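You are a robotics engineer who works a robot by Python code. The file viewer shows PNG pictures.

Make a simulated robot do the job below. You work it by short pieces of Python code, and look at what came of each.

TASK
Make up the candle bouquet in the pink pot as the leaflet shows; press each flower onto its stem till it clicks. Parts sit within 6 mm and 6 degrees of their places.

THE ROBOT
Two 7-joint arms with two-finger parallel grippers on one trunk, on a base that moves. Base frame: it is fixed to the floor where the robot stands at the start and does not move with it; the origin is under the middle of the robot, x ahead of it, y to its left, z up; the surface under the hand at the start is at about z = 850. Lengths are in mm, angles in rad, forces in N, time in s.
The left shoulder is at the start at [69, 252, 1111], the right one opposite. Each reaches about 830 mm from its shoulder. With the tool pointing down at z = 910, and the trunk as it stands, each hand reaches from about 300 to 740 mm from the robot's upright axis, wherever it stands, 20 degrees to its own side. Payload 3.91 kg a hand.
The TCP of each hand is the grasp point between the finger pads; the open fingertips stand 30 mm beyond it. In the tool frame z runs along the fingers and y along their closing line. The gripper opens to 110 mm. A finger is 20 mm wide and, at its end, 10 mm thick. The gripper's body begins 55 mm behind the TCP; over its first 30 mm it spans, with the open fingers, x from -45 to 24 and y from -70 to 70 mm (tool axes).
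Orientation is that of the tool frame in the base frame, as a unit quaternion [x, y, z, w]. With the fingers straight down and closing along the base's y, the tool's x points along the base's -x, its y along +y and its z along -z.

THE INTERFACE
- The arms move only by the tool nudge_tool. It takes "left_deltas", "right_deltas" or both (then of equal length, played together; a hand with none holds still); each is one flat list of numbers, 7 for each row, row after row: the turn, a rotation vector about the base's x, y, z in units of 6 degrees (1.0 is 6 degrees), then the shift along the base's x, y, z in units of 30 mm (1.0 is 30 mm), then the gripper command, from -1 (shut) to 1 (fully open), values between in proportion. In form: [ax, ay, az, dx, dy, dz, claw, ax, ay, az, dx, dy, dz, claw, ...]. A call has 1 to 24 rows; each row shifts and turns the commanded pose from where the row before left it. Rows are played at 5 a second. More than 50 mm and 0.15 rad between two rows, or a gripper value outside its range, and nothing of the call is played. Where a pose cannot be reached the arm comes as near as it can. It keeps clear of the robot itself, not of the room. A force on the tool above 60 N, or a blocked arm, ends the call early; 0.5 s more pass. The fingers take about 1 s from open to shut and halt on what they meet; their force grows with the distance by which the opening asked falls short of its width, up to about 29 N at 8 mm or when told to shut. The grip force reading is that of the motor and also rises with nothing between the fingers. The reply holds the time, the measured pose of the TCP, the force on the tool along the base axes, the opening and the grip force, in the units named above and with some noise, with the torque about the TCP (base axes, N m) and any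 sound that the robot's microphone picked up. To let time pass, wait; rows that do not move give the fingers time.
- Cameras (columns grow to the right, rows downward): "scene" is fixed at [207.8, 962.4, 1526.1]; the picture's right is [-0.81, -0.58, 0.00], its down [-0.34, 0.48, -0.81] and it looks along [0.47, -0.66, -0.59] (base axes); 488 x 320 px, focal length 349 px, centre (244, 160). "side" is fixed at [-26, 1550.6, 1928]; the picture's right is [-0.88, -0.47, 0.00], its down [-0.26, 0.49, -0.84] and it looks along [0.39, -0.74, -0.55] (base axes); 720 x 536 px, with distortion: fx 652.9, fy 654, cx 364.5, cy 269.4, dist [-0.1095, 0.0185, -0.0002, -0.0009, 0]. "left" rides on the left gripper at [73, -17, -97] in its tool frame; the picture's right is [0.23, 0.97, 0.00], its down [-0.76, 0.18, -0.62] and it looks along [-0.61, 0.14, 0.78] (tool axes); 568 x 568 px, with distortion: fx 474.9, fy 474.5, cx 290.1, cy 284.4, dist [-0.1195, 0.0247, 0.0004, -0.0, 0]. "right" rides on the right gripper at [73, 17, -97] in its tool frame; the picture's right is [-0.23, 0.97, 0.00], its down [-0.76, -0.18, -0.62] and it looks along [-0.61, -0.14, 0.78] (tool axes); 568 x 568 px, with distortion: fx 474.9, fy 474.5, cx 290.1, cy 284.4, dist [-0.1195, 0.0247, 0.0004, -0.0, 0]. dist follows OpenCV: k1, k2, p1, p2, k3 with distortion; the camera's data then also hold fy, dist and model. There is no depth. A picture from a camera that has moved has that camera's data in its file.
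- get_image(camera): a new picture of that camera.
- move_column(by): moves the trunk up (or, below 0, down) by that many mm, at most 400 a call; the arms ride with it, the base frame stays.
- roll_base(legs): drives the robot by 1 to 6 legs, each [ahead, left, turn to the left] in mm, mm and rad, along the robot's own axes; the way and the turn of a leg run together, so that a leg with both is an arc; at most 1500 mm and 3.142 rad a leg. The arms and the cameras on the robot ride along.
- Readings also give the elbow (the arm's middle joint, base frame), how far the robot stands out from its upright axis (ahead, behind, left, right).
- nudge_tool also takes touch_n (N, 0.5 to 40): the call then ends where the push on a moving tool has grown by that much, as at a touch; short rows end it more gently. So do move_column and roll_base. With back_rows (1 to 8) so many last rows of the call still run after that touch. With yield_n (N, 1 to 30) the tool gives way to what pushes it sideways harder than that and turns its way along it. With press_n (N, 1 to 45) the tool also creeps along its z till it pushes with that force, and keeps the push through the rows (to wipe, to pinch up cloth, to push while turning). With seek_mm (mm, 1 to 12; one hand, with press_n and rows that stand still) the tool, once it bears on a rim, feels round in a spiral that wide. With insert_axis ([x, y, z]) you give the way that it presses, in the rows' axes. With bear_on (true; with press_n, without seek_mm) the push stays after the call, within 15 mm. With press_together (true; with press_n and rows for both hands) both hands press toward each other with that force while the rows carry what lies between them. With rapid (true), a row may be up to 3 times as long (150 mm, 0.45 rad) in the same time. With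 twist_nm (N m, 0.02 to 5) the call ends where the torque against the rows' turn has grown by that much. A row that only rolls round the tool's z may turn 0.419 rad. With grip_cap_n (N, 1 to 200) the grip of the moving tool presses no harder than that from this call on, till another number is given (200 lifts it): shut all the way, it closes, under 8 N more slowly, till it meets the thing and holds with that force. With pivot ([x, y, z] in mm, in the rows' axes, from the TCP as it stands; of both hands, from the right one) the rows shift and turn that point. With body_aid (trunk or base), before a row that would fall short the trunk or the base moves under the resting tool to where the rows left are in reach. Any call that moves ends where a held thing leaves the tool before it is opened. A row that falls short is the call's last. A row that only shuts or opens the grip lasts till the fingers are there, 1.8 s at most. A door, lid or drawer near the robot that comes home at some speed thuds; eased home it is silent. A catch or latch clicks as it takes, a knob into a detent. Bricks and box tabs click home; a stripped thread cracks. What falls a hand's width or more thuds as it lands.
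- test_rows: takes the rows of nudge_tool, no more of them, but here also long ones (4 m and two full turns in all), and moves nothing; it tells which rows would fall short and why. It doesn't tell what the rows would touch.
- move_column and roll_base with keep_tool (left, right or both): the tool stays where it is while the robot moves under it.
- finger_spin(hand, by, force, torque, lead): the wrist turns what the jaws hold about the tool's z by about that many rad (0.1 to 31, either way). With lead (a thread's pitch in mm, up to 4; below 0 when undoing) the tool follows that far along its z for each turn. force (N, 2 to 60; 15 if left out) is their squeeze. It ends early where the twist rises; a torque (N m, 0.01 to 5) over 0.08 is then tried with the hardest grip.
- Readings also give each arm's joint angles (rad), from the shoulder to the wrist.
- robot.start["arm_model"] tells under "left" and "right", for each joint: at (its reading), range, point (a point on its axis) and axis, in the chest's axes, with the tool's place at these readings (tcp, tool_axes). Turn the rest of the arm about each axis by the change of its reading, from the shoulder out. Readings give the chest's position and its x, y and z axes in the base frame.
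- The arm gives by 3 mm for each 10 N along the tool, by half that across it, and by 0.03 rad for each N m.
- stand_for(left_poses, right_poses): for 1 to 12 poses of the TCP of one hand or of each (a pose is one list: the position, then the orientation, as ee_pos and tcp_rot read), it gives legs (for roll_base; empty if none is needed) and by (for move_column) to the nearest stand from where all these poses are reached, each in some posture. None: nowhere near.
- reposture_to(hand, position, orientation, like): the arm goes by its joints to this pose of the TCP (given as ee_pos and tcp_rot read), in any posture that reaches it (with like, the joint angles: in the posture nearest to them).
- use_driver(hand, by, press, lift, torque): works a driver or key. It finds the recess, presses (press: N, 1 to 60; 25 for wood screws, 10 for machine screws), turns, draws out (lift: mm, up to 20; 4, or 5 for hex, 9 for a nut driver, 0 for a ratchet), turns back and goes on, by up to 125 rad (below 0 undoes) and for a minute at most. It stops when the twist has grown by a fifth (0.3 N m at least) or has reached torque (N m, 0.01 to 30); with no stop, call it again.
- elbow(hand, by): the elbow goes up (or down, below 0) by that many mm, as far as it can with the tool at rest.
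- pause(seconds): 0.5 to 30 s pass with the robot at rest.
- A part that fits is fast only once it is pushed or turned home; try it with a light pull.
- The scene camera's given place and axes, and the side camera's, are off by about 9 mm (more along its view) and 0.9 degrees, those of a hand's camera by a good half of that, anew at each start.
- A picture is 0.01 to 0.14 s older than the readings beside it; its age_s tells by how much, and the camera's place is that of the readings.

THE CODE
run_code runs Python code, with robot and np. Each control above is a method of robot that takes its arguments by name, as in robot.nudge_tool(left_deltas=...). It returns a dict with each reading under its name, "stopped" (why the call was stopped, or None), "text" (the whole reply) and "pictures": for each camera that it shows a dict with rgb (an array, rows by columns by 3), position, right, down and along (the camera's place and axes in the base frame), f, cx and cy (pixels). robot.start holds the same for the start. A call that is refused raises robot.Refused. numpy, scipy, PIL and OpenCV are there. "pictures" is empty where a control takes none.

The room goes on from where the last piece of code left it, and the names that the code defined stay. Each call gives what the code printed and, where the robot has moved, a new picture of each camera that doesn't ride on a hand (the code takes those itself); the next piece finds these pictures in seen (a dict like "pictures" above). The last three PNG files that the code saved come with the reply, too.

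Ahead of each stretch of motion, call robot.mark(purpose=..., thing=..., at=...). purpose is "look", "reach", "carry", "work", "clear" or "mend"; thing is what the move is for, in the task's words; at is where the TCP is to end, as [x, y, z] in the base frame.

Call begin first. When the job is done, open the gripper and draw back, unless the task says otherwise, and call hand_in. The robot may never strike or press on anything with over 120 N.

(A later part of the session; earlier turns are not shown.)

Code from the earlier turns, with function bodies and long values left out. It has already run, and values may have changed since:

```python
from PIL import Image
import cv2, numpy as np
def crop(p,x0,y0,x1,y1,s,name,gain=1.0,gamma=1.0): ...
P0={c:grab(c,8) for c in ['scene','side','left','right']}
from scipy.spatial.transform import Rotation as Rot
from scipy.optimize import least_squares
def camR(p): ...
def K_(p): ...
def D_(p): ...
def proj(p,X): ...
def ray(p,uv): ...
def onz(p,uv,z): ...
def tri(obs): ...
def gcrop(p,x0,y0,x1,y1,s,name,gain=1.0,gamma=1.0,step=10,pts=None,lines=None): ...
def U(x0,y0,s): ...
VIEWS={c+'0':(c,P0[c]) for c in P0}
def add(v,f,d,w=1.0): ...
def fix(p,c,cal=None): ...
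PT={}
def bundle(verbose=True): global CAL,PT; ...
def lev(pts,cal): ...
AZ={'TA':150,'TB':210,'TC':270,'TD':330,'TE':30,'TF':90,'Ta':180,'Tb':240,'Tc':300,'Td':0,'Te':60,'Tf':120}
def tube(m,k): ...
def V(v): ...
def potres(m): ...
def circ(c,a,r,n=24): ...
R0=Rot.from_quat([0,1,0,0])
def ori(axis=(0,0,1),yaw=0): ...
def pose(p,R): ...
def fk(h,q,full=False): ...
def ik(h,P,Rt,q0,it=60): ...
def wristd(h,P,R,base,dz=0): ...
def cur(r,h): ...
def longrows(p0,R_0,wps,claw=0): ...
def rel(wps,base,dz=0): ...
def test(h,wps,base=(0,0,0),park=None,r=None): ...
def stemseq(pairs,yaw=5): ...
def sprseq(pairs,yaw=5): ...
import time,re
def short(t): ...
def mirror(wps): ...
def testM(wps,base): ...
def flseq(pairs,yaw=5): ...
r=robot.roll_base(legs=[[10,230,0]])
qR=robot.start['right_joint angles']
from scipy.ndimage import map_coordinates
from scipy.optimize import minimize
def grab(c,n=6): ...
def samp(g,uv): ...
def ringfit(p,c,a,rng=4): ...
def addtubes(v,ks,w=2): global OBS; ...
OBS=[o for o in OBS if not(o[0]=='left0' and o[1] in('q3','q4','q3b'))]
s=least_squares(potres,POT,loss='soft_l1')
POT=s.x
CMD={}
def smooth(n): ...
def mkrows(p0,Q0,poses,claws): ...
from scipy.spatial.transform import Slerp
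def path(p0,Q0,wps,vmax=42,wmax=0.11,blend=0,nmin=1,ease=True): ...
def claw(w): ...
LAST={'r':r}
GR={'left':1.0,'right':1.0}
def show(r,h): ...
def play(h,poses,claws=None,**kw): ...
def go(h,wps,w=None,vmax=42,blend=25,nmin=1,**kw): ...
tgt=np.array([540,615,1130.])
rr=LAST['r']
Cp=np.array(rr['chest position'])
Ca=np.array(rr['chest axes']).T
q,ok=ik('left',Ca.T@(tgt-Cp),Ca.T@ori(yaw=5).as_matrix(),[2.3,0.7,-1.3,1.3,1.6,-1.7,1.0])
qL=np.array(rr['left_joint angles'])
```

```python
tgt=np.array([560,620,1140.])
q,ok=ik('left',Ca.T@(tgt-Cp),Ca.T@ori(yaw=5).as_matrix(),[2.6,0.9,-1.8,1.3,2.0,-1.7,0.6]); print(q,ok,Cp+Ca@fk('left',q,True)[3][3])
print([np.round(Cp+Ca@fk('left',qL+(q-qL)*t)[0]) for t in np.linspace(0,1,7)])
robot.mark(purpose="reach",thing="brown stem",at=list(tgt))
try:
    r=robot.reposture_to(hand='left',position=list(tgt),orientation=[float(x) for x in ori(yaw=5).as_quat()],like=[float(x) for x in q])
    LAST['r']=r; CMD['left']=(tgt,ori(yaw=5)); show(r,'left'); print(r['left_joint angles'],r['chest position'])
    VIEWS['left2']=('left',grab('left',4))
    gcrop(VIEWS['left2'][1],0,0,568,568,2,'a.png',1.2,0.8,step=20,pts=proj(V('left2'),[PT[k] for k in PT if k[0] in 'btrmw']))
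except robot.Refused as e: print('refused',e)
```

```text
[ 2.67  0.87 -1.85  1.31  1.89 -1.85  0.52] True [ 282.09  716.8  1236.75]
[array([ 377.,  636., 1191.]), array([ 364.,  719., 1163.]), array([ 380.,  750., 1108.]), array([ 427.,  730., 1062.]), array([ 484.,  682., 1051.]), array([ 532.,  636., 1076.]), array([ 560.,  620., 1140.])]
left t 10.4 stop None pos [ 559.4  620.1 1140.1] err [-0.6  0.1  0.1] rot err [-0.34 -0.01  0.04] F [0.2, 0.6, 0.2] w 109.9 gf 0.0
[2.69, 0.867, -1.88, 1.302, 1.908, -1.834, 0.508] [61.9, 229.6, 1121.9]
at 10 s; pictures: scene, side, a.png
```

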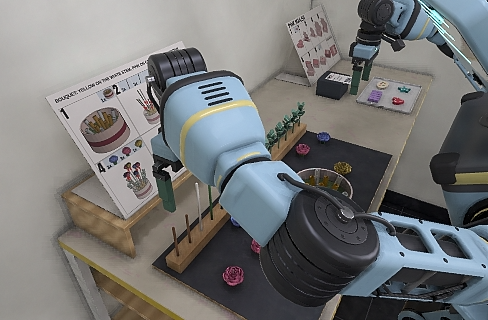

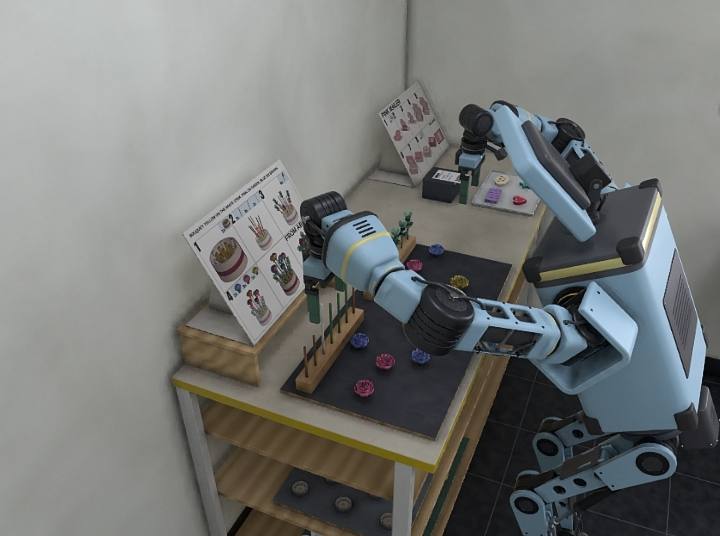

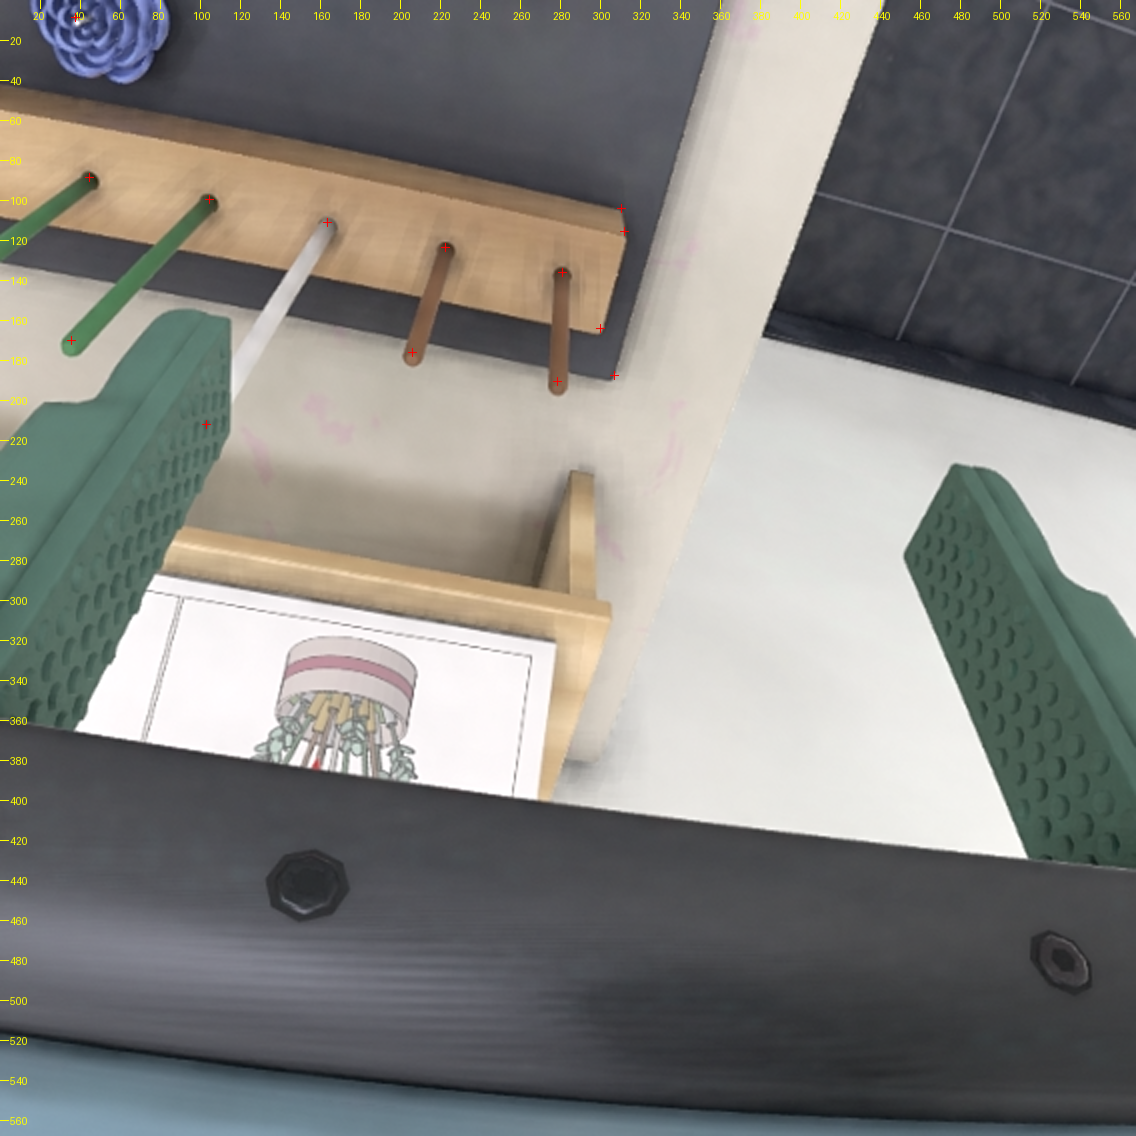

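```python
def toolcam(h,fixed=True):
    p=P0[h]; P,Q=cur(robot.start,h); q=dict(p)
    # nominal mount
    pos=np.array([73,-17 if h=='left' else 17,-97.]); al=-pos/np.linalg.norm(pos); ri=np.cross([0,0,1.],al); ri=-ri/np.linalg.norm(ri)
    q['position']=pos; q['along']=al; q['right']=ri; q['down']=np.cross(al,ri)
    return fix(q,h) if fixed else q
for h in ['left','right']:
    q=toolcam(h,False); P,Q=cur(robot.start,h); print(h,q['right'],q['down'],q['along'],Q.inv().apply(P0[h]['position']-P),Q.inv().apply(P0[h]['along']),Q.inv().apply(P0[h]['right']))
rr=LAST['r']; P,Q=cur(rr,'left'); p=VIEWS['left2'][1]; print(Q.inv().apply(p['position']-P),Q.inv().apply(p['along'])*100,Q.inv().apply(p['right'])*100)
FT=[[x,y,30] for y in(-55,55) for x in(-10,10)]
def two(p,boxes,s,name,pts):
    ims=[]
    for b in boxes:
        gcrop(p,*b,s,'tmp.png',1.4,0.8,pts=pts); ims.append(np.array(Image.open('tmp.png')))
    Image.fromarray(np.hstack(ims)).save(name)
two(VIEWS['left2'][1],[(70,145,140,235),(440,215,510,305)],8,'a.png',proj(toolcam('left'),FT))
two(P0['right'],[(80,235,150,325),(465,150,535,240)],8,'b.png',proj(toolcam('right'),FT))
gcrop(VIEWS['left2'][1],20,70,330,210,4,'c.png',1.2,0.8)
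```

```text
left [ 0.23  0.97 -0.  ] [-0.77  0.18 -0.61] [-0.6   0.14  0.79] [ 73.4 -17.2 -97.6] [-0.61  0.14  0.78] [0.23 0.97 0.  ]
right [-0.23  0.97 -0.  ] [-0.77 -0.18 -0.61] [-0.6  -0.14  0.79] [ 72.9  17.5 -95.9] [-0.61 -0.14  0.78] [-0.23  0.97  0.  ]
[ 71.86 -14.92 -97.59] [-60.8   14.03  78.14] [22.54 97.43  0.04]
at 10 s; pictures: tmp.png, b.png, c.png
```

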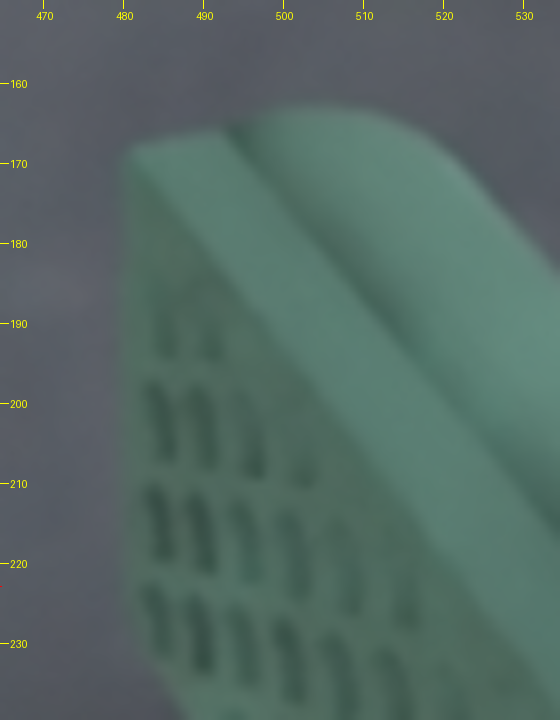

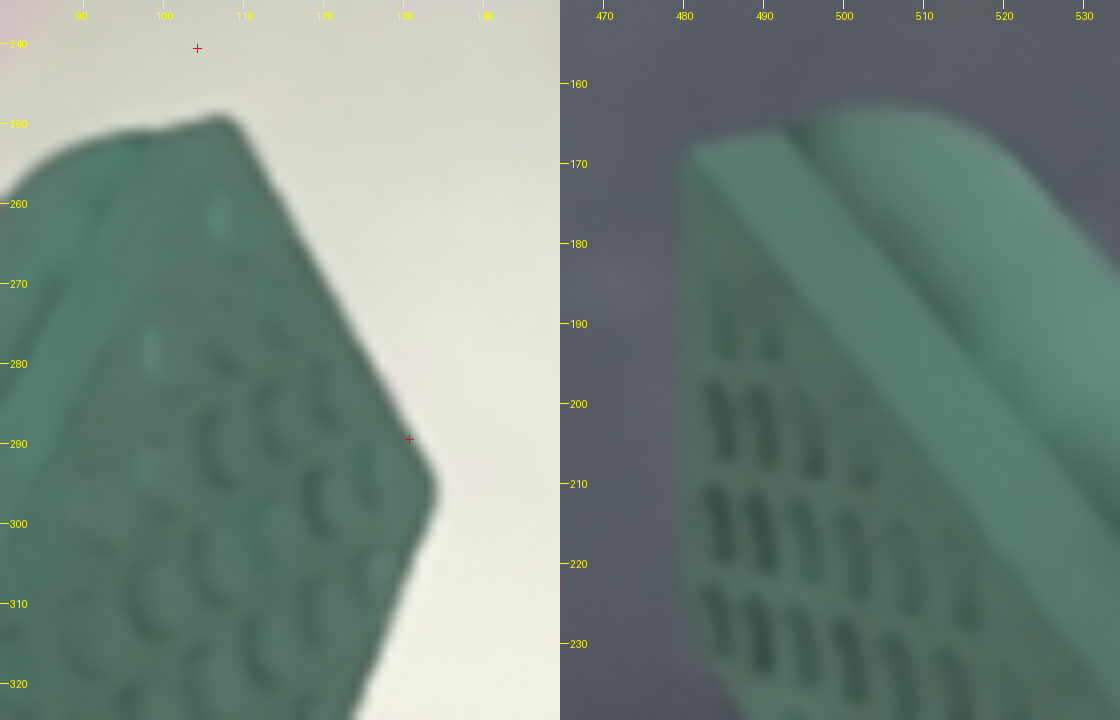

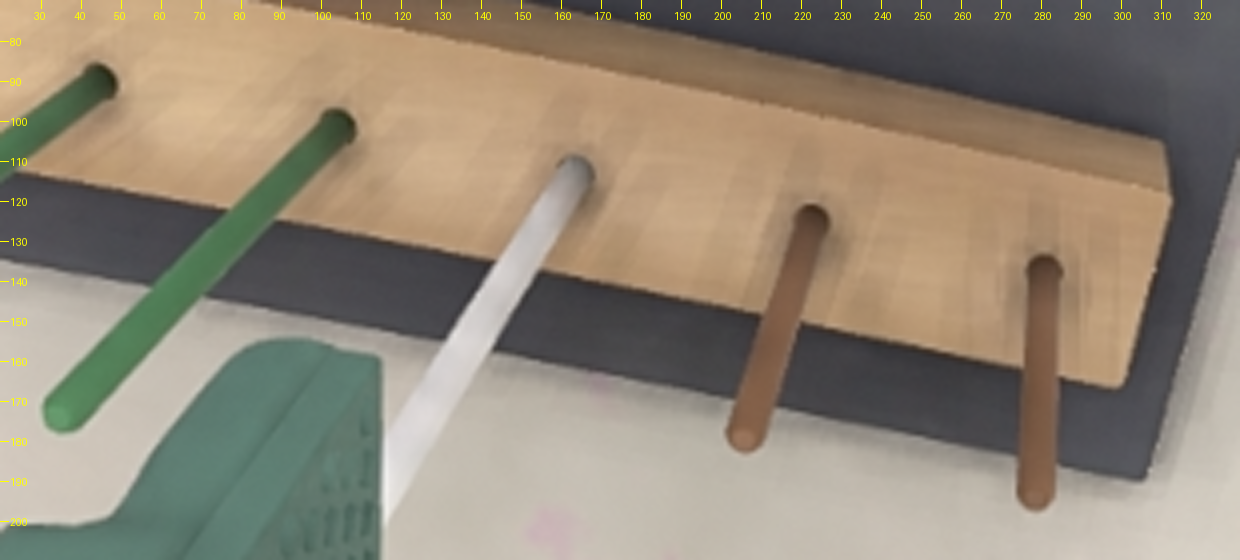

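```python
for i in range(3):
    g=robot.get_image(camera='left'); print(g.keys(), g['text'][:400]); print(g['pictures']['left']['position'],g['pictures']['left']['along']*100)
print(rr['text'])
P,Rt=fk('left',rr['left_joint angles']); print(np.array(rr['chest position'])+np.array(rr['chest axes']).T@P)
p=g['pictures']['left']
def toolfrom(p,h):
    s=1 if h=='left' else -1
    ri=np.array([s*17,73,0.]);ri/=np.linalg.norm(ri); hz=np.array([-73,s*17,0.]);hz/=np.linalg.norm(hz)
    al=hz*0.6241+np.array([0,0,0.7813]); al/=np.linalg.norm(al); M=np.c_[ri,np.cross(al,ri),al]
    Rt=camR(p)@M.T; return np.array(p['position'])-Rt@np.array([73,-17*s,-97.]),Rot.from_matrix(Rt)
for v in VIEWS:
    c,p=VIEWS[v]
    if c in('left','right'):
        P,Q=toolfrom(p,c); print(v,P,np.degrees((Q*R0.inv()).as_rotvec()))
```

```text
dict_keys(['stopped', 'text', 'taken', 'pictures']) taken
[ 489.1  599.5 1237.8] [ 59.35  18.85 -78.24]
dict_keys(['stopped', 'text', 'taken', 'pictures']) taken
[ 489.1  599.5 1237.8] [ 59.35  18.85 -78.24]
dict_keys(['stopped', 'text', 'taken', 'pictures']) taken
[ 489.1  599.5 1237.8] [ 59.35  18.85 -78.24]
time: 10.4
left_ee_pos: [559.4, 620.1, 1140.1]
left_tcp_rot: [-0.044, 0.999, -0.003, 0.0]
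left_wrist_force: [0.2, 0.6, 0.2]
left_moment: [-0.03, -0.01, -0.02]
left_grip_width: 109.9
left_finger_force: 0.0
left_joint angles: [2.69, 0.867, -1.88, 1.302, 1.908, -1.834, 0.508]
left_elbow: [280.7, 716.5, 1240.7]
right_ee_pos: [489.6, -38.1, 1120.2]
right_tcp_rot: [-0.039, 0.999, 0.0, 0.002]
right_wrist_force: [-0.1, 0.3, -0.5]
right_moment: [-0.03, -0.03, 0.01]
right_grip_width: 109.9
right_finger_force: 0.0
right_joint angles: [2.527, 0.866, -1.571, 1.752, 1.927, -1.847, 0.857]
right_elbow: [290.2, -256.8, 1216.3]
trunk travel left (down, up): [-375.0, 139.0]
robot x, y, heading: [13.4, 235.5, -0.004]
stands out: [597.0, 299.0, 558.0, 553.0]
chest position: [61.9, 229.6, 1121.9]
chest axes: [[0.8752, -0.0027, -0.4837], [0.0031, 1.0, 0.0], [0.4837, -0.0015, 0.8752]]
[ 559.79  620.83 1141.76]
left0 [ 365.64  408.11 1191.1 ] [-0.06  0.07  0.17]
right0 [ 429.53   50.01 1124.06] [-0.06 -0.03 -0.07]
left1 [ 377.43  635.71 1191.42] [-0.01  0.06 -0.14]
right1 [ 439.31  277.72 1124.43] [ 0.02  0.12 -0.25]
left2 [ 560.37  622.12 1140.66] [-0.37  0.01  4.96]
at 10 s; pictures: none, as the robot has not moved
```

```python
def toolcam(h,cal=None):
    s=1 if h=='left' else -1; q=dict(P0[h])
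    ri=np.array([s*17,73,0.]);ri/=np.linalg.norm(ri); hz=np.array([-73,s*17,0.]);hz/=np.linalg.norm(hz)
    al=hz*0.6241+np.array([0,0,0.7813]); al/=np.linalg.norm(al)
    q['position']=np.array([73,-17*s,-97.]); q['right']=ri; q['along']=al; q['down']=np.cross(al,ri)
    return fix(q,h,cal)
FC={'left':np.array([[115.5,217.5],[115.3,159.0],[451.0,277.8],[476.5,230.8]]),'right':np.array([[135,296],[108.5,247.7],[479.8,229.5],[480,168]])}
def fcorn(h,cal=None):
    q=toolcam(h,cal); out=[]
    for uv,y in zip(FC[h],(-55,-55,55,55)):
        d=ray(q,uv); out.append(q['position']+d*(y-q['position'][1])/d[1])
    return np.array(out)
for h in FC: print(fcorn(h))
def fing(pts,cal):
    r=[]; zs=[]
    for h in FC:
        X=fcorn(h,cal); r+=[(X[0,0]+X[1,0])/2/0.4,(X[2,0]+X[3,0])/2/0.4]; zs+=list(X[:,2])
    return np.r_[r,(np.array(zs)-np.mean(zs))/0.6,(np.mean(zs)-30)/1.5]
EXTRA=[lev,fing]
add('left2',U(20,70,4),dict(b2=(99,81),b3=(337,126),b4=(575,173),b5=(812,221),b6=(1044,271),t3=(62,415),t5=(745,436),t6=(1036,494),r2=(1172,196),r2b=(1163,141),r3=(1123,388),m1=(1145,480)))
bundle()
for h in FC: print(fcorn(h))
for k in PT: print(k,PT[k],end=' | ')
s=least_squares(potres,POT,loss='soft_l1'); POT=s.x; print('\n',POT,np.sqrt((s.fun**2).mean()))
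```

```text
[[-15.58 -55.    31.19]
 [  5.48 -55.    30.21]
 [ -8.3   55.    21.19]
 [ 10.42  55.    21.24]]
[[-14.63 -55.    27.98]
 [  5.55 -55.    28.14]
 [ -6.11  55.    15.55]
 [ 12.78  55.    15.52]]
scene [ 7.18  1.22 -3.74] [-0.08 -0.1  -0.11]
side [-2.45  5.81 -1.01] [-0.07 -0.09  0.15]
left [-3.42 -2.13  0.35] [-0.53  0.25  0.55]
right [-1.49 -4.64  4.53] [0.24 0.31 0.6 ]
scene0 rms 0.18 []
side0 rms 0.15 []
left0 rms 0.18 []
right0 rms 0.05 []
left1 rms 0.22 []
right1 rms 0.1 []
left2 rms 0.21 []
[[ -9.87 -55.    28.08]
 [ 10.03 -55.    27.35]
 [ -9.43  55.    27.77]
 [  9.81  55.    27.81]]
[[ -9.77 -55.    27.63]
 [  9.63 -55.    27.92]
 [-10.42  55.    27.59]
 [  9.93  55.    27.47]]
T0 [442.8  280.51 947.94] | TA [407.83 297.09 946.3 ] | TB [410.9  258.37 946.35] | TC [446.   241.73 946.39] | TD [477.61 263.88 947.19] | TE [474.53 302.58 947.11] | TF [439.69 319.22 946.5 ] | Ta [378.99 275.14 944.59] | Tb [415.07 222.73 946.04] | Tc [479.24 227.7  945.26] | Td [506.71 285.66 945.25] | Te [470.36 338.52 945.11] | Tf [406.43 333.24 944.65] | b0 [641.87 367.85 891.65] | b1 [638.48 411.73 891.59] | b2 [634.65 455.56 891.49] | b3 [631.08 499.73 891.66] | b4 [627.61 543.52 891.59] | b5 [624.06 587.54 891.6 ] | b6 [620.49 631.6  891.5 ] | t0 [642.35 367.81 979.27] | t1 [ 638.28  411.65 1009.77] | t2 [ 634.42  455.5  1009.9 ] | t3 [ 631.54  499.53 1009.53] | t5 [624.03 587.61 980.14] | t6 [620.76 631.58 979.54] | r1 [623.61 345.44 891.49] | r2 [599.15 649.42 891.01] | r3 [638.41 653.1  891.36] | r4 [662.18 348.36 891.97] | r1b [620.9  346.26 865.04] | r2b [599.24 649.23 861.3 ] | t4 [ 625.01  545.68 1041.47] | m1 [671.43 670.36 860.22] | s0 [675.74 -38.43 891.55] | s1 [670.9   16.57 891.64] | s2 [666.73  71.48 891.56] | s3 [662.17 126.55 891.47] | s4 [657.68 181.5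  891.37] | q1 [657.61 -63.86 891.47] | s5 [653.17 236.58 891.61] | q3 [631.03 260.51 891.45] | q3b [631.11 259.47 861.14] | q4 [669.94 263.54 892.23] | m2 [354.94 -97.23 860.88] | wB1 [420.39 437.21 903.82] | wP1 [487.29 495.02 903.71] | wP2 [488.08 598.36 904.36] | wB2 [576.87 454.85 905.73] | wY [451.03  99.22 903.37] | 
 [442.58 280.38   4.54 947.55  38.84 946.2   15.56  64.13 944.92  21.43 907.53] 0.6286440348699142
at 10 s; pictures: none, as the robot has not moved
```

```python
def look(h,name=None,n=3):
    p=grab(h,n)
    if name: VIEWS[name]=(h,p)
    return fix(p,h)
Y5=ori(yaw=5)
g=PT['t6']+[0,0,3]
robot.mark(purpose="reach",thing="brown stem",at=list(g))
r=go('left',[(g+[0,0,70],Y5),(g,Y5)],w=24,vmax=35,blend=20)
p=look('left','left3')
P,Q=cur(r,'left'); print(toolfrom(VIEWS['left3'][1],'left')[0])
gcrop(p,0,0,568,568,2,'a.png',1.2,0.8,step=20,pts=proj(p,[PT[k] for k in PT if k[0] in 'btrmw']),lines=[proj(p,[P+Q.apply([0,0,z]) for z in (0,30,60,90)])])
```

```text
left t 12.5 stop None pos [621.7 633.4 982.5] err [ 0.94  1.82 -0.04] rot err [ 0.   -0.11 -0.07] F [-0.4, 0.0, 0.4] w 24.0 gf 0.1
   ["left joints allow a turn about the tool's z of: [3.316, -2.618]"]
[621.17 633.05 983.26]
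at 12 s; pictures: scene, side, a.png
```

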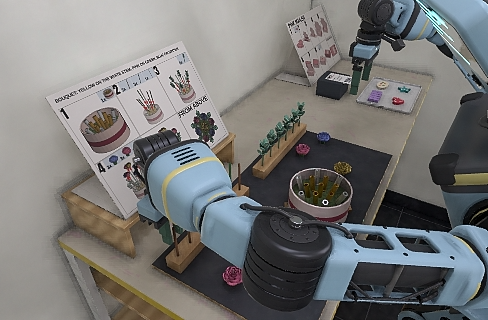

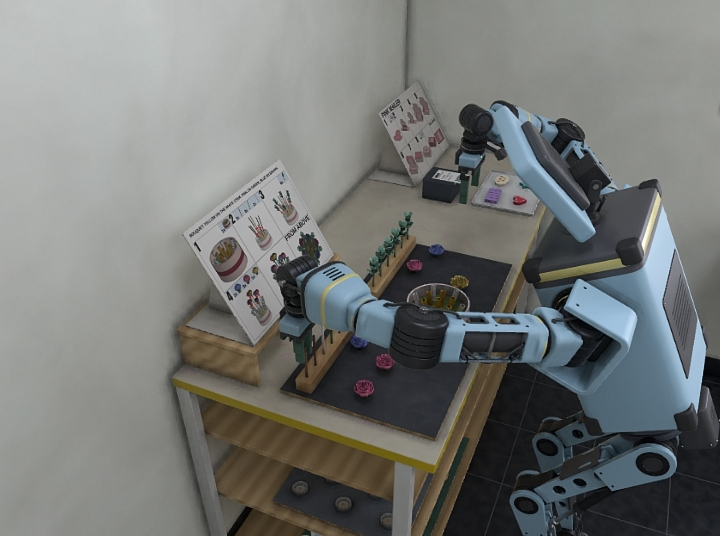

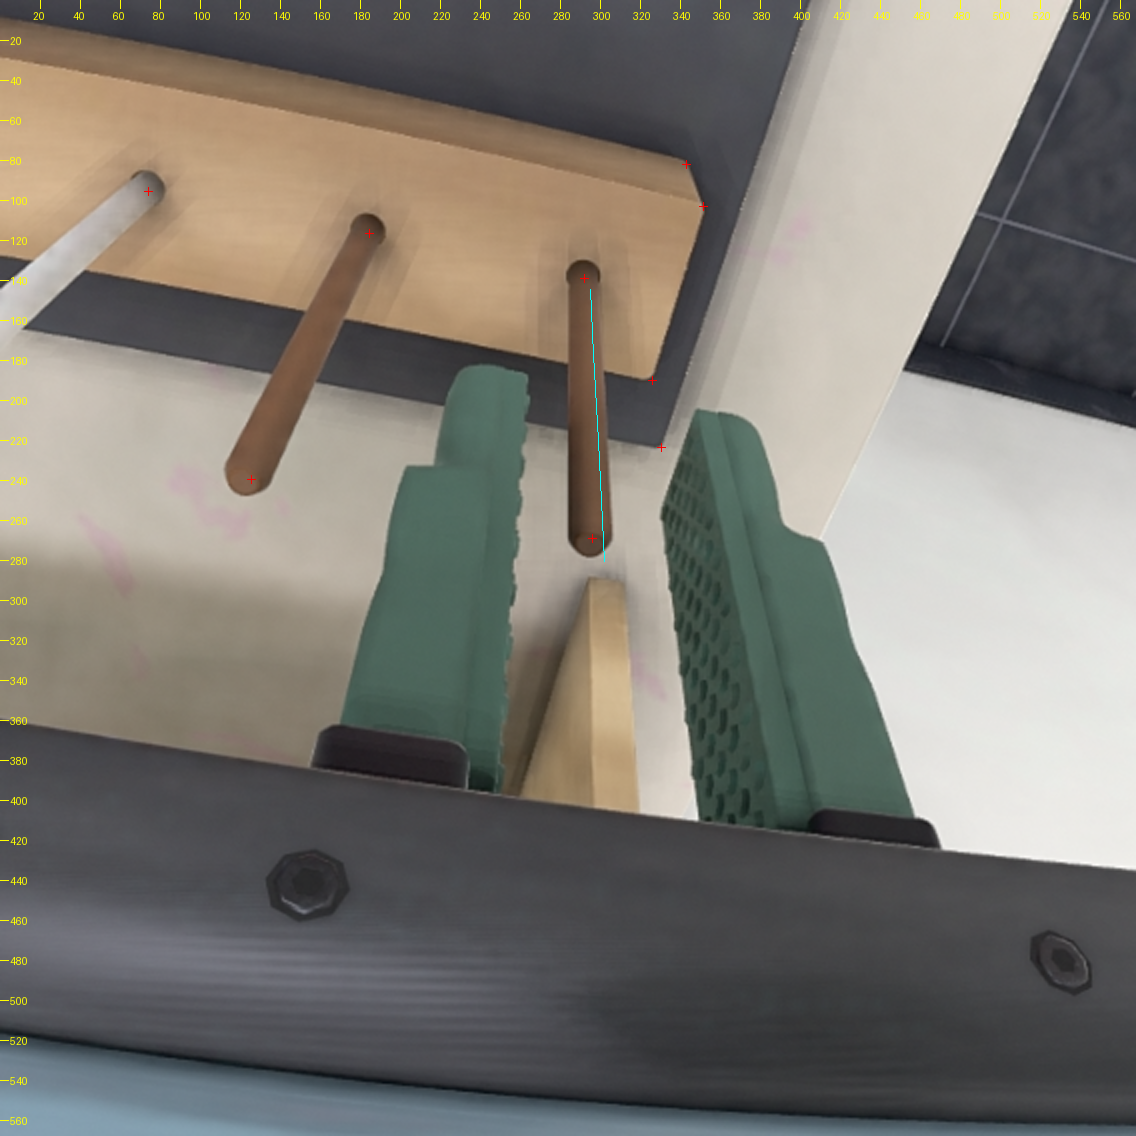

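```python
add('left3',U(0,0,2),dict(b4=(146,189),b5=(367,231),b6=(583,277),t5=(247,474),t6=(590,539),r2=(704,206),r2b=(688,161),r3=(651,380),m1=(660,446)))
def intool(h,uv,z):
    q=toolcam(h); d=ray(q,np.array(uv,float)); return q['position']+d*(z-q['position'][2])/d[2]
print(intool('left',(294.7,269.3),3.5),intool('left',(291.3,138.3),91.5))
P,Q=CMD['left']; d=Q.apply([0.3,-1.6,0])
ps=[(P+d*t,Q) for t in (.6,1,1)]
r=play('left',ps,[claw(14),claw(4),-1])
robot.mark(purpose="carry",thing="brown stem",at=list(P+d+[0,0,45]))
r=go('left',[(P+d+[0,0,45],Q)],vmax=20)
p=look('left','left4')
q=toolcam('left')
gcrop(p,200,60,400,340,4,'a.png',1.2,0.8,step=20,lines=[proj(q,[[0,0,z] for z in (0,30,60,90,120)])],pts=proj(q,[[0,0,z] for z in (0,30,60,90,100,110,120,130)]))
```

```text
[ 0.58 -1.83  3.5 ] [ 1.1  -1.83 91.5 ]
left t 18.0 stop None pos [620.4 631.5 982.7] err [-0.2   1.54  0.16] rot err [ 0.   -0.11 -0.07] F [0.4, 0.5, -0.4] w 5.5 gf 5.0
   ["left joints allow a turn about the tool's z of: [3.316, -2.618]"]
left t 19.3 stop None pos [ 620.4  630.2 1027.5] err [-0.2   0.24 -0.04] rot err [ 0.01 -0.23 -0.07] F [-0.4, 0.4, 1.0] w 5.5 gf 5.3
   ["left joints allow a turn about the tool's z of: [3.316, -2.618]"]
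at 19 s; pictures: scene, side, a.png
```

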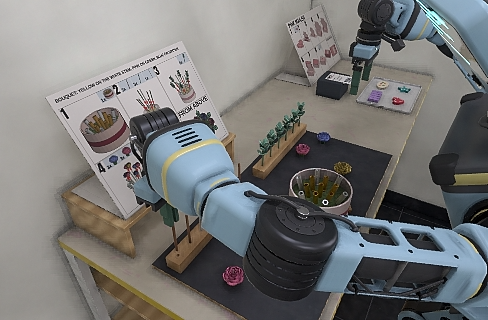

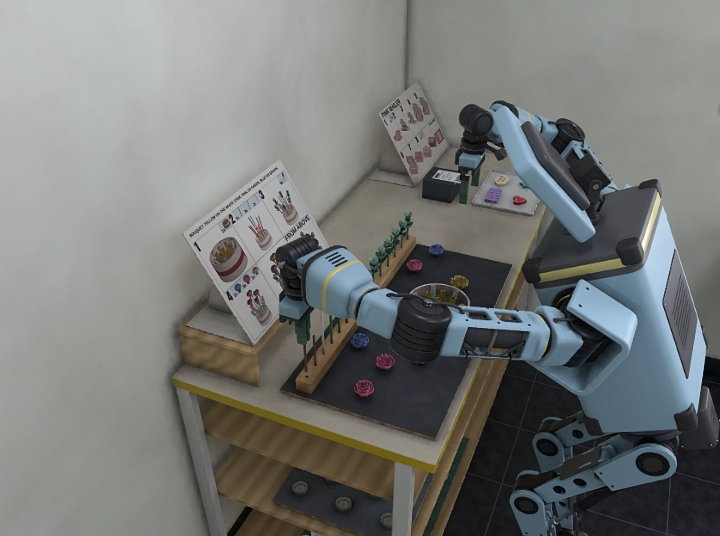

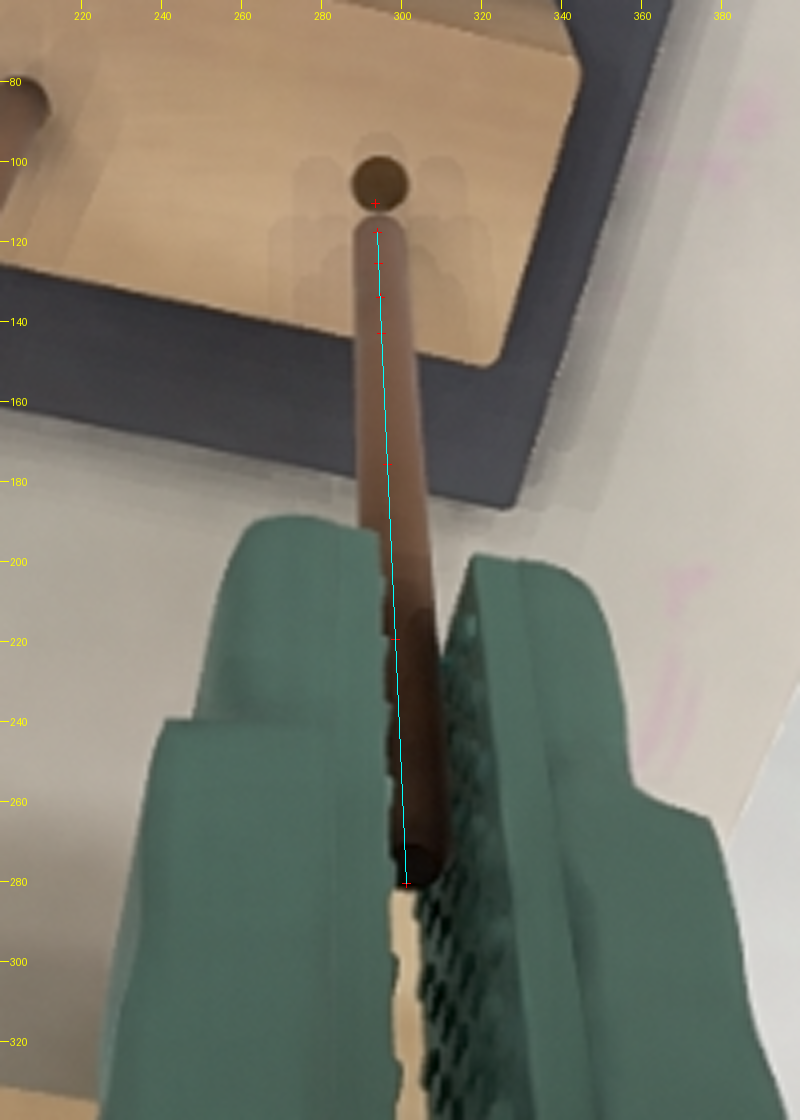

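```python
def w2tool(p,h,X,vec=False):
    q=toolcam(h); M=camR(q)@camR(p).T
    return M@np.array(X) if vec else q['position']+M@(np.array(X)-p['position'])
def potfix(p,ks=None,verbose=True,rng=5):
    ks=ks or ['T0']+list(AZ); O=[]
    for k in ks:
        c,a=tube(POT,k); uv=proj(p,c)[0]
        if not(18<uv[0]<550 and 14<uv[1]<380): continue
        u,d,q=ringfit(p,c,a,rng); O.append((k,u,d,q))
    good=[o for o in O if o[3]>55]
    def res(d): return np.r_[np.concatenate([(proj(p,tube(POT,k)[0]+d)[0]-u)/0.3 for k,u,_,_ in good]),d/3]
    s=least_squares(res,np.zeros(3),loss='cauchy')
    e=res(s.x)[:-3].reshape(-1,2)*0.3
    if verbose: print('pot shift',s.x,[(o[0],int(o[3]),np.round(x,1).tolist()) for o,x in zip(good,e)])
    return s.x,[(o[0],o[1]) for o,x in zip(good,e) if np.abs(x).max()<0.8]
TIP=np.r_[intool('left',(294.4,119.8),117.5)]; print(TIP)
k='TB'; m,a=tube(POT,k); Q=ori(a,5); pre=m+a*12-Q.apply(TIP)
robot.mark(purpose="carry",thing="brown stem",at=list(pre))
r=go('left',[([560,600,1075],Y5),(pre+[15,40,20],Q),(pre,Q)],blend=30)
p=look('left','left5'); d,good=potfix(p)
print('mouth in tool',w2tool(p,'left',m+d),'axis',w2tool(p,'left',-a,True)*57.3)
gcrop(p,150,0,450,260,4,'a.png',1.2,0.8,step=20,lines=[proj(p,circ(tube(POT,kk)[0]+d,tube(POT,kk)[1],7)) for kk in ['T0']+list(AZ)],pts=proj(toolcam('left'),[TIP]))
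```

```text
[ -0.01   0.18 117.5 ]
left t 22.5 stop None pos [ 381.8  240.4 1071.7] err [-0.19  1.92  0.77] rot err [ 0.02  0.32 -0.11] F [0.3, 0.1, 0.4] w 5.5 gf 5.5
   ["left joints allow a turn about the tool's z of: [4.887, -1.222]"]
pot shift [-0.58 -0.58  1.93] [('T0', 118, [-0.5, 0.1]), ('TA', 123, [0.2, -0.6]), ('TB', 76, [-0.5, -0.6]), ('TC', 174, [-0.2, -0.3]), ('TF', 164, [-0.0, -0.2]), ('Ta', 212, [0.3, 0.1]), ('Tb', 160, [0.1, 0.1]), ('Tc', 140, [0.1, 0.2]), ('Te', 91, [0.1, 0.1]), ('Tf', 211, [-0.2, -0.0])]
mouth in tool [ -0.58  -2.3  129.02] axis [-0.23 -0.1  57.3 ]
at 23 s; pictures: scene, side, a.png
```

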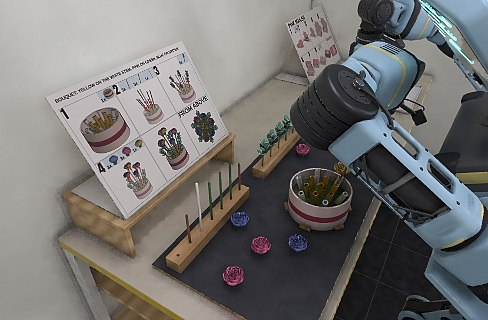

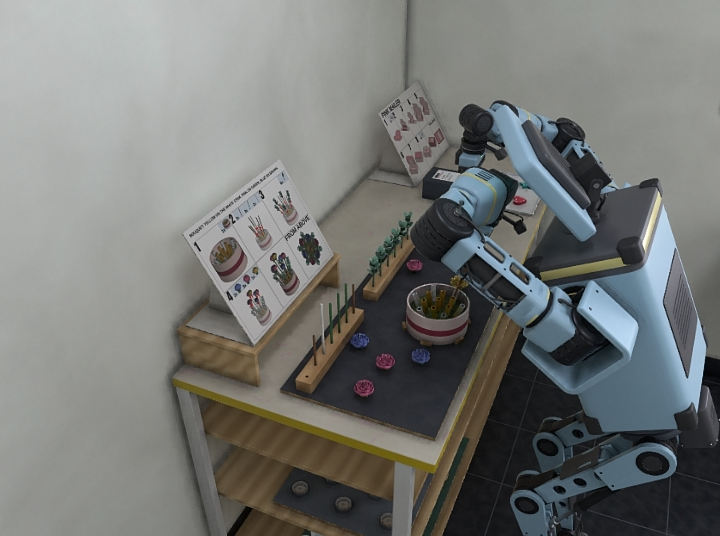

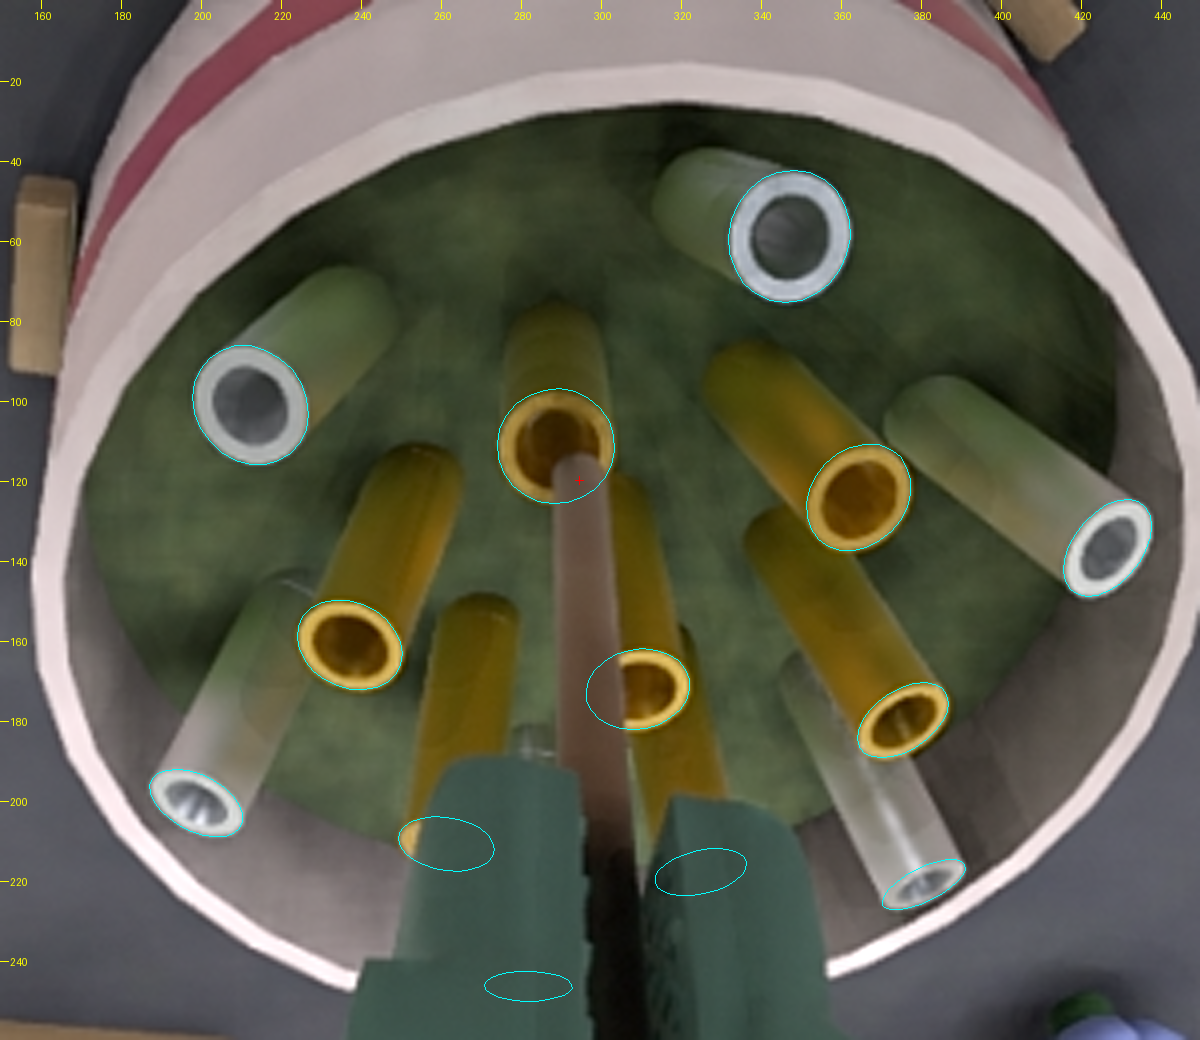

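```python
OBS+=[('left5',kk,u,2) for kk,u in good]
mt=w2tool(p,'left',m+d); P,Q=CMD['left']
P1=P+Q.apply([mt[0]-TIP[0],mt[1]-TIP[1],5]); gap=mt[2]-TIP[2]-5
robot.mark(purpose="carry",thing="brown stem",at=list(P1-a*(gap+50)))
ps=[(P1,Q)]+[(P1-a*s,Q) for s in np.arange(5,gap+70,5)]
r=play('left',ps,touch_n=4)
print('depth',(P1-cur(r,'left')[0])@a-gap)
p=look('left'); d2,_=potfix(p); print('mouth in tool',w2tool(p,'left',m+d2))
gcrop(p,150,60,450,320,4,'a.png',1.2,0.8,step=20)
```

```text
left t 25.3 stop stopped in row 11 (left hand): the force on the tool changed by as much as was asked; the commanded pose now lies on the row's line, as far along as the tool got pos [ 394.   244.2 1026.7] err [-6.48 -4.04 33.03] rot err [ 0.02  0.32 -0.11] F [-0.9, -0.2, 0.6] w 5.5 gf 4.8
   ["left joints allow a turn about the tool's z of: [4.887, -1.222]", "stopped in row 11 (left hand): the force on the tool changed by as much as was asked; the commanded pose now lies on the row's line, as far along as the tool got"]
depth 34.61752308267224
pot shift [-0.19  0.38  0.84] [('TA', 139, [0.2, -0.5]), ('TC', 155, [0.2, -0.1]), ('TF', 159, [-0.1, -0.2]), ('Ta', 251, [0.4, 0.3]), ('Tb', 177, [-0.1, -0.1]), ('Tc', 122, [-0.2, 0.0]), ('Te', 64, [-0.0, 0.3]), ('Tf', 217, [-0.2, 0.1])]
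mouth in tool [ 0.77  0.62 82.16]
at 25 s; pictures: scene, side, a.png
```

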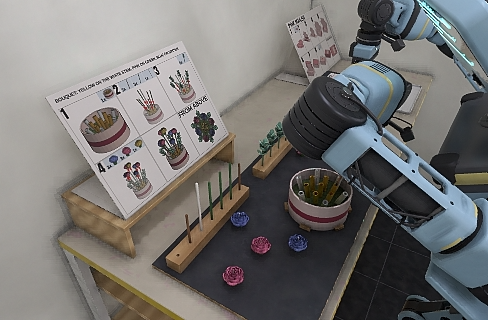

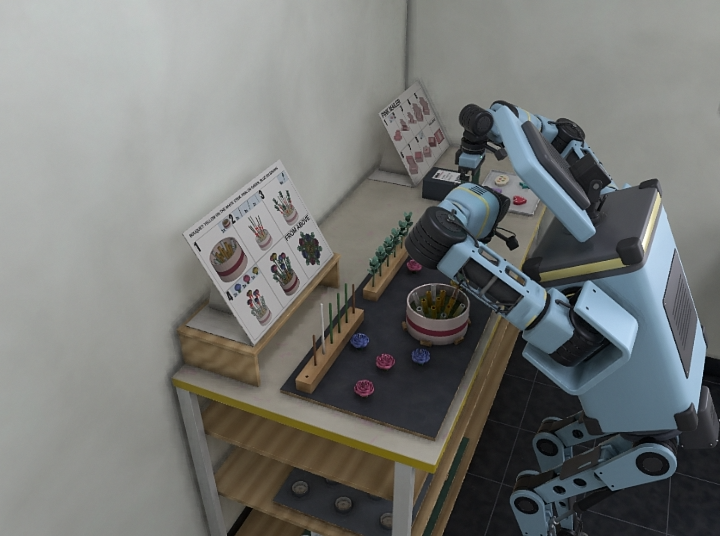

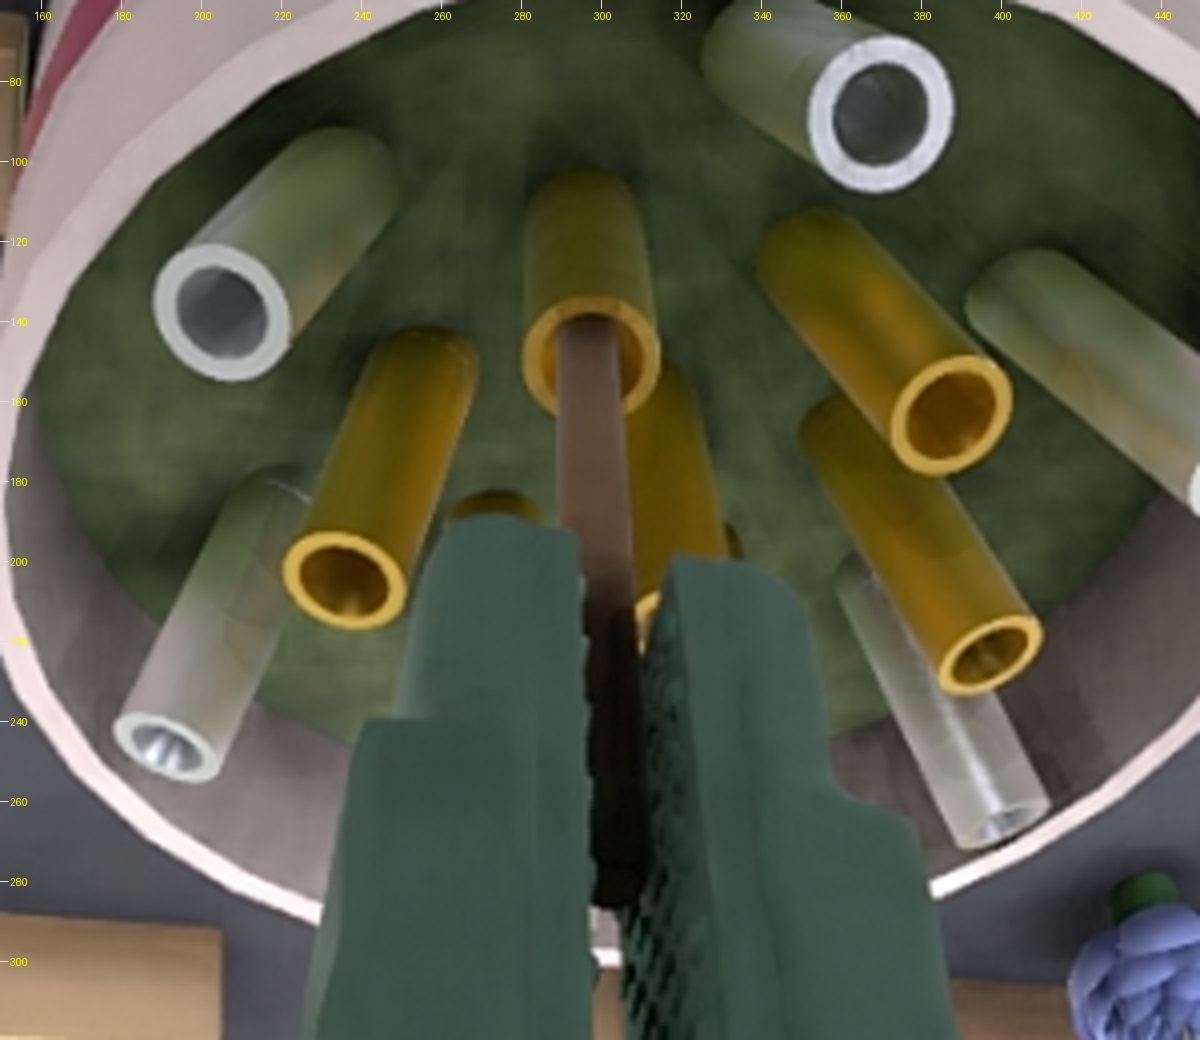

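```python
robot.mark(purpose="work",thing="brown stem",at=list(CMD['left'][0]))
P,Q=CMD['left']; CMD['left']=(P,ori(a,5)); P,Q=CMD['left']
r=play('left',[(P,Q)]*6,-1,grip_cap_n=25,press_n=7)
print('moved along',(P-cur(r,'left')[0])@a)
p=look('left'); d2,_=potfix(p); print('mouth in tool',w2tool(p,'left',m+d2))
gcrop(p,150,60,450,320,4,'a.png',1.5,0.7,step=20)
```

```text
left t 26.6 stop None pos [ 393.3  245.7 1024.9] err [-0.7  1.5 -1.8] rot err [ 0.14  0.33 -0.1 ] F [-1.8, 0.3, 7.2] w 5.0 gf 28.3
   ["left joints allow a turn about the tool's z of: [4.887, -1.222]"]
moved along 1.8075250522718354
pot shift [0.43 0.82 1.4 ] [('TA', 132, [0.4, -0.6]), ('TB', 55, [-0.2, 0.2]), ('TC', 149, [-0.1, -0.3]), ('TF', 154, [-0.1, -0.2]), ('Ta', 247, [0.4, -0.1]), ('Tb', 172, [0.0, 0.1]), ('Tc', 115, [0.1, 0.2]), ('Tf', 204, [-0.1, 0.1])]
mouth in tool [ 0.84  0.8  80.73]
at 27 s; pictures: scene, side, a.png
```

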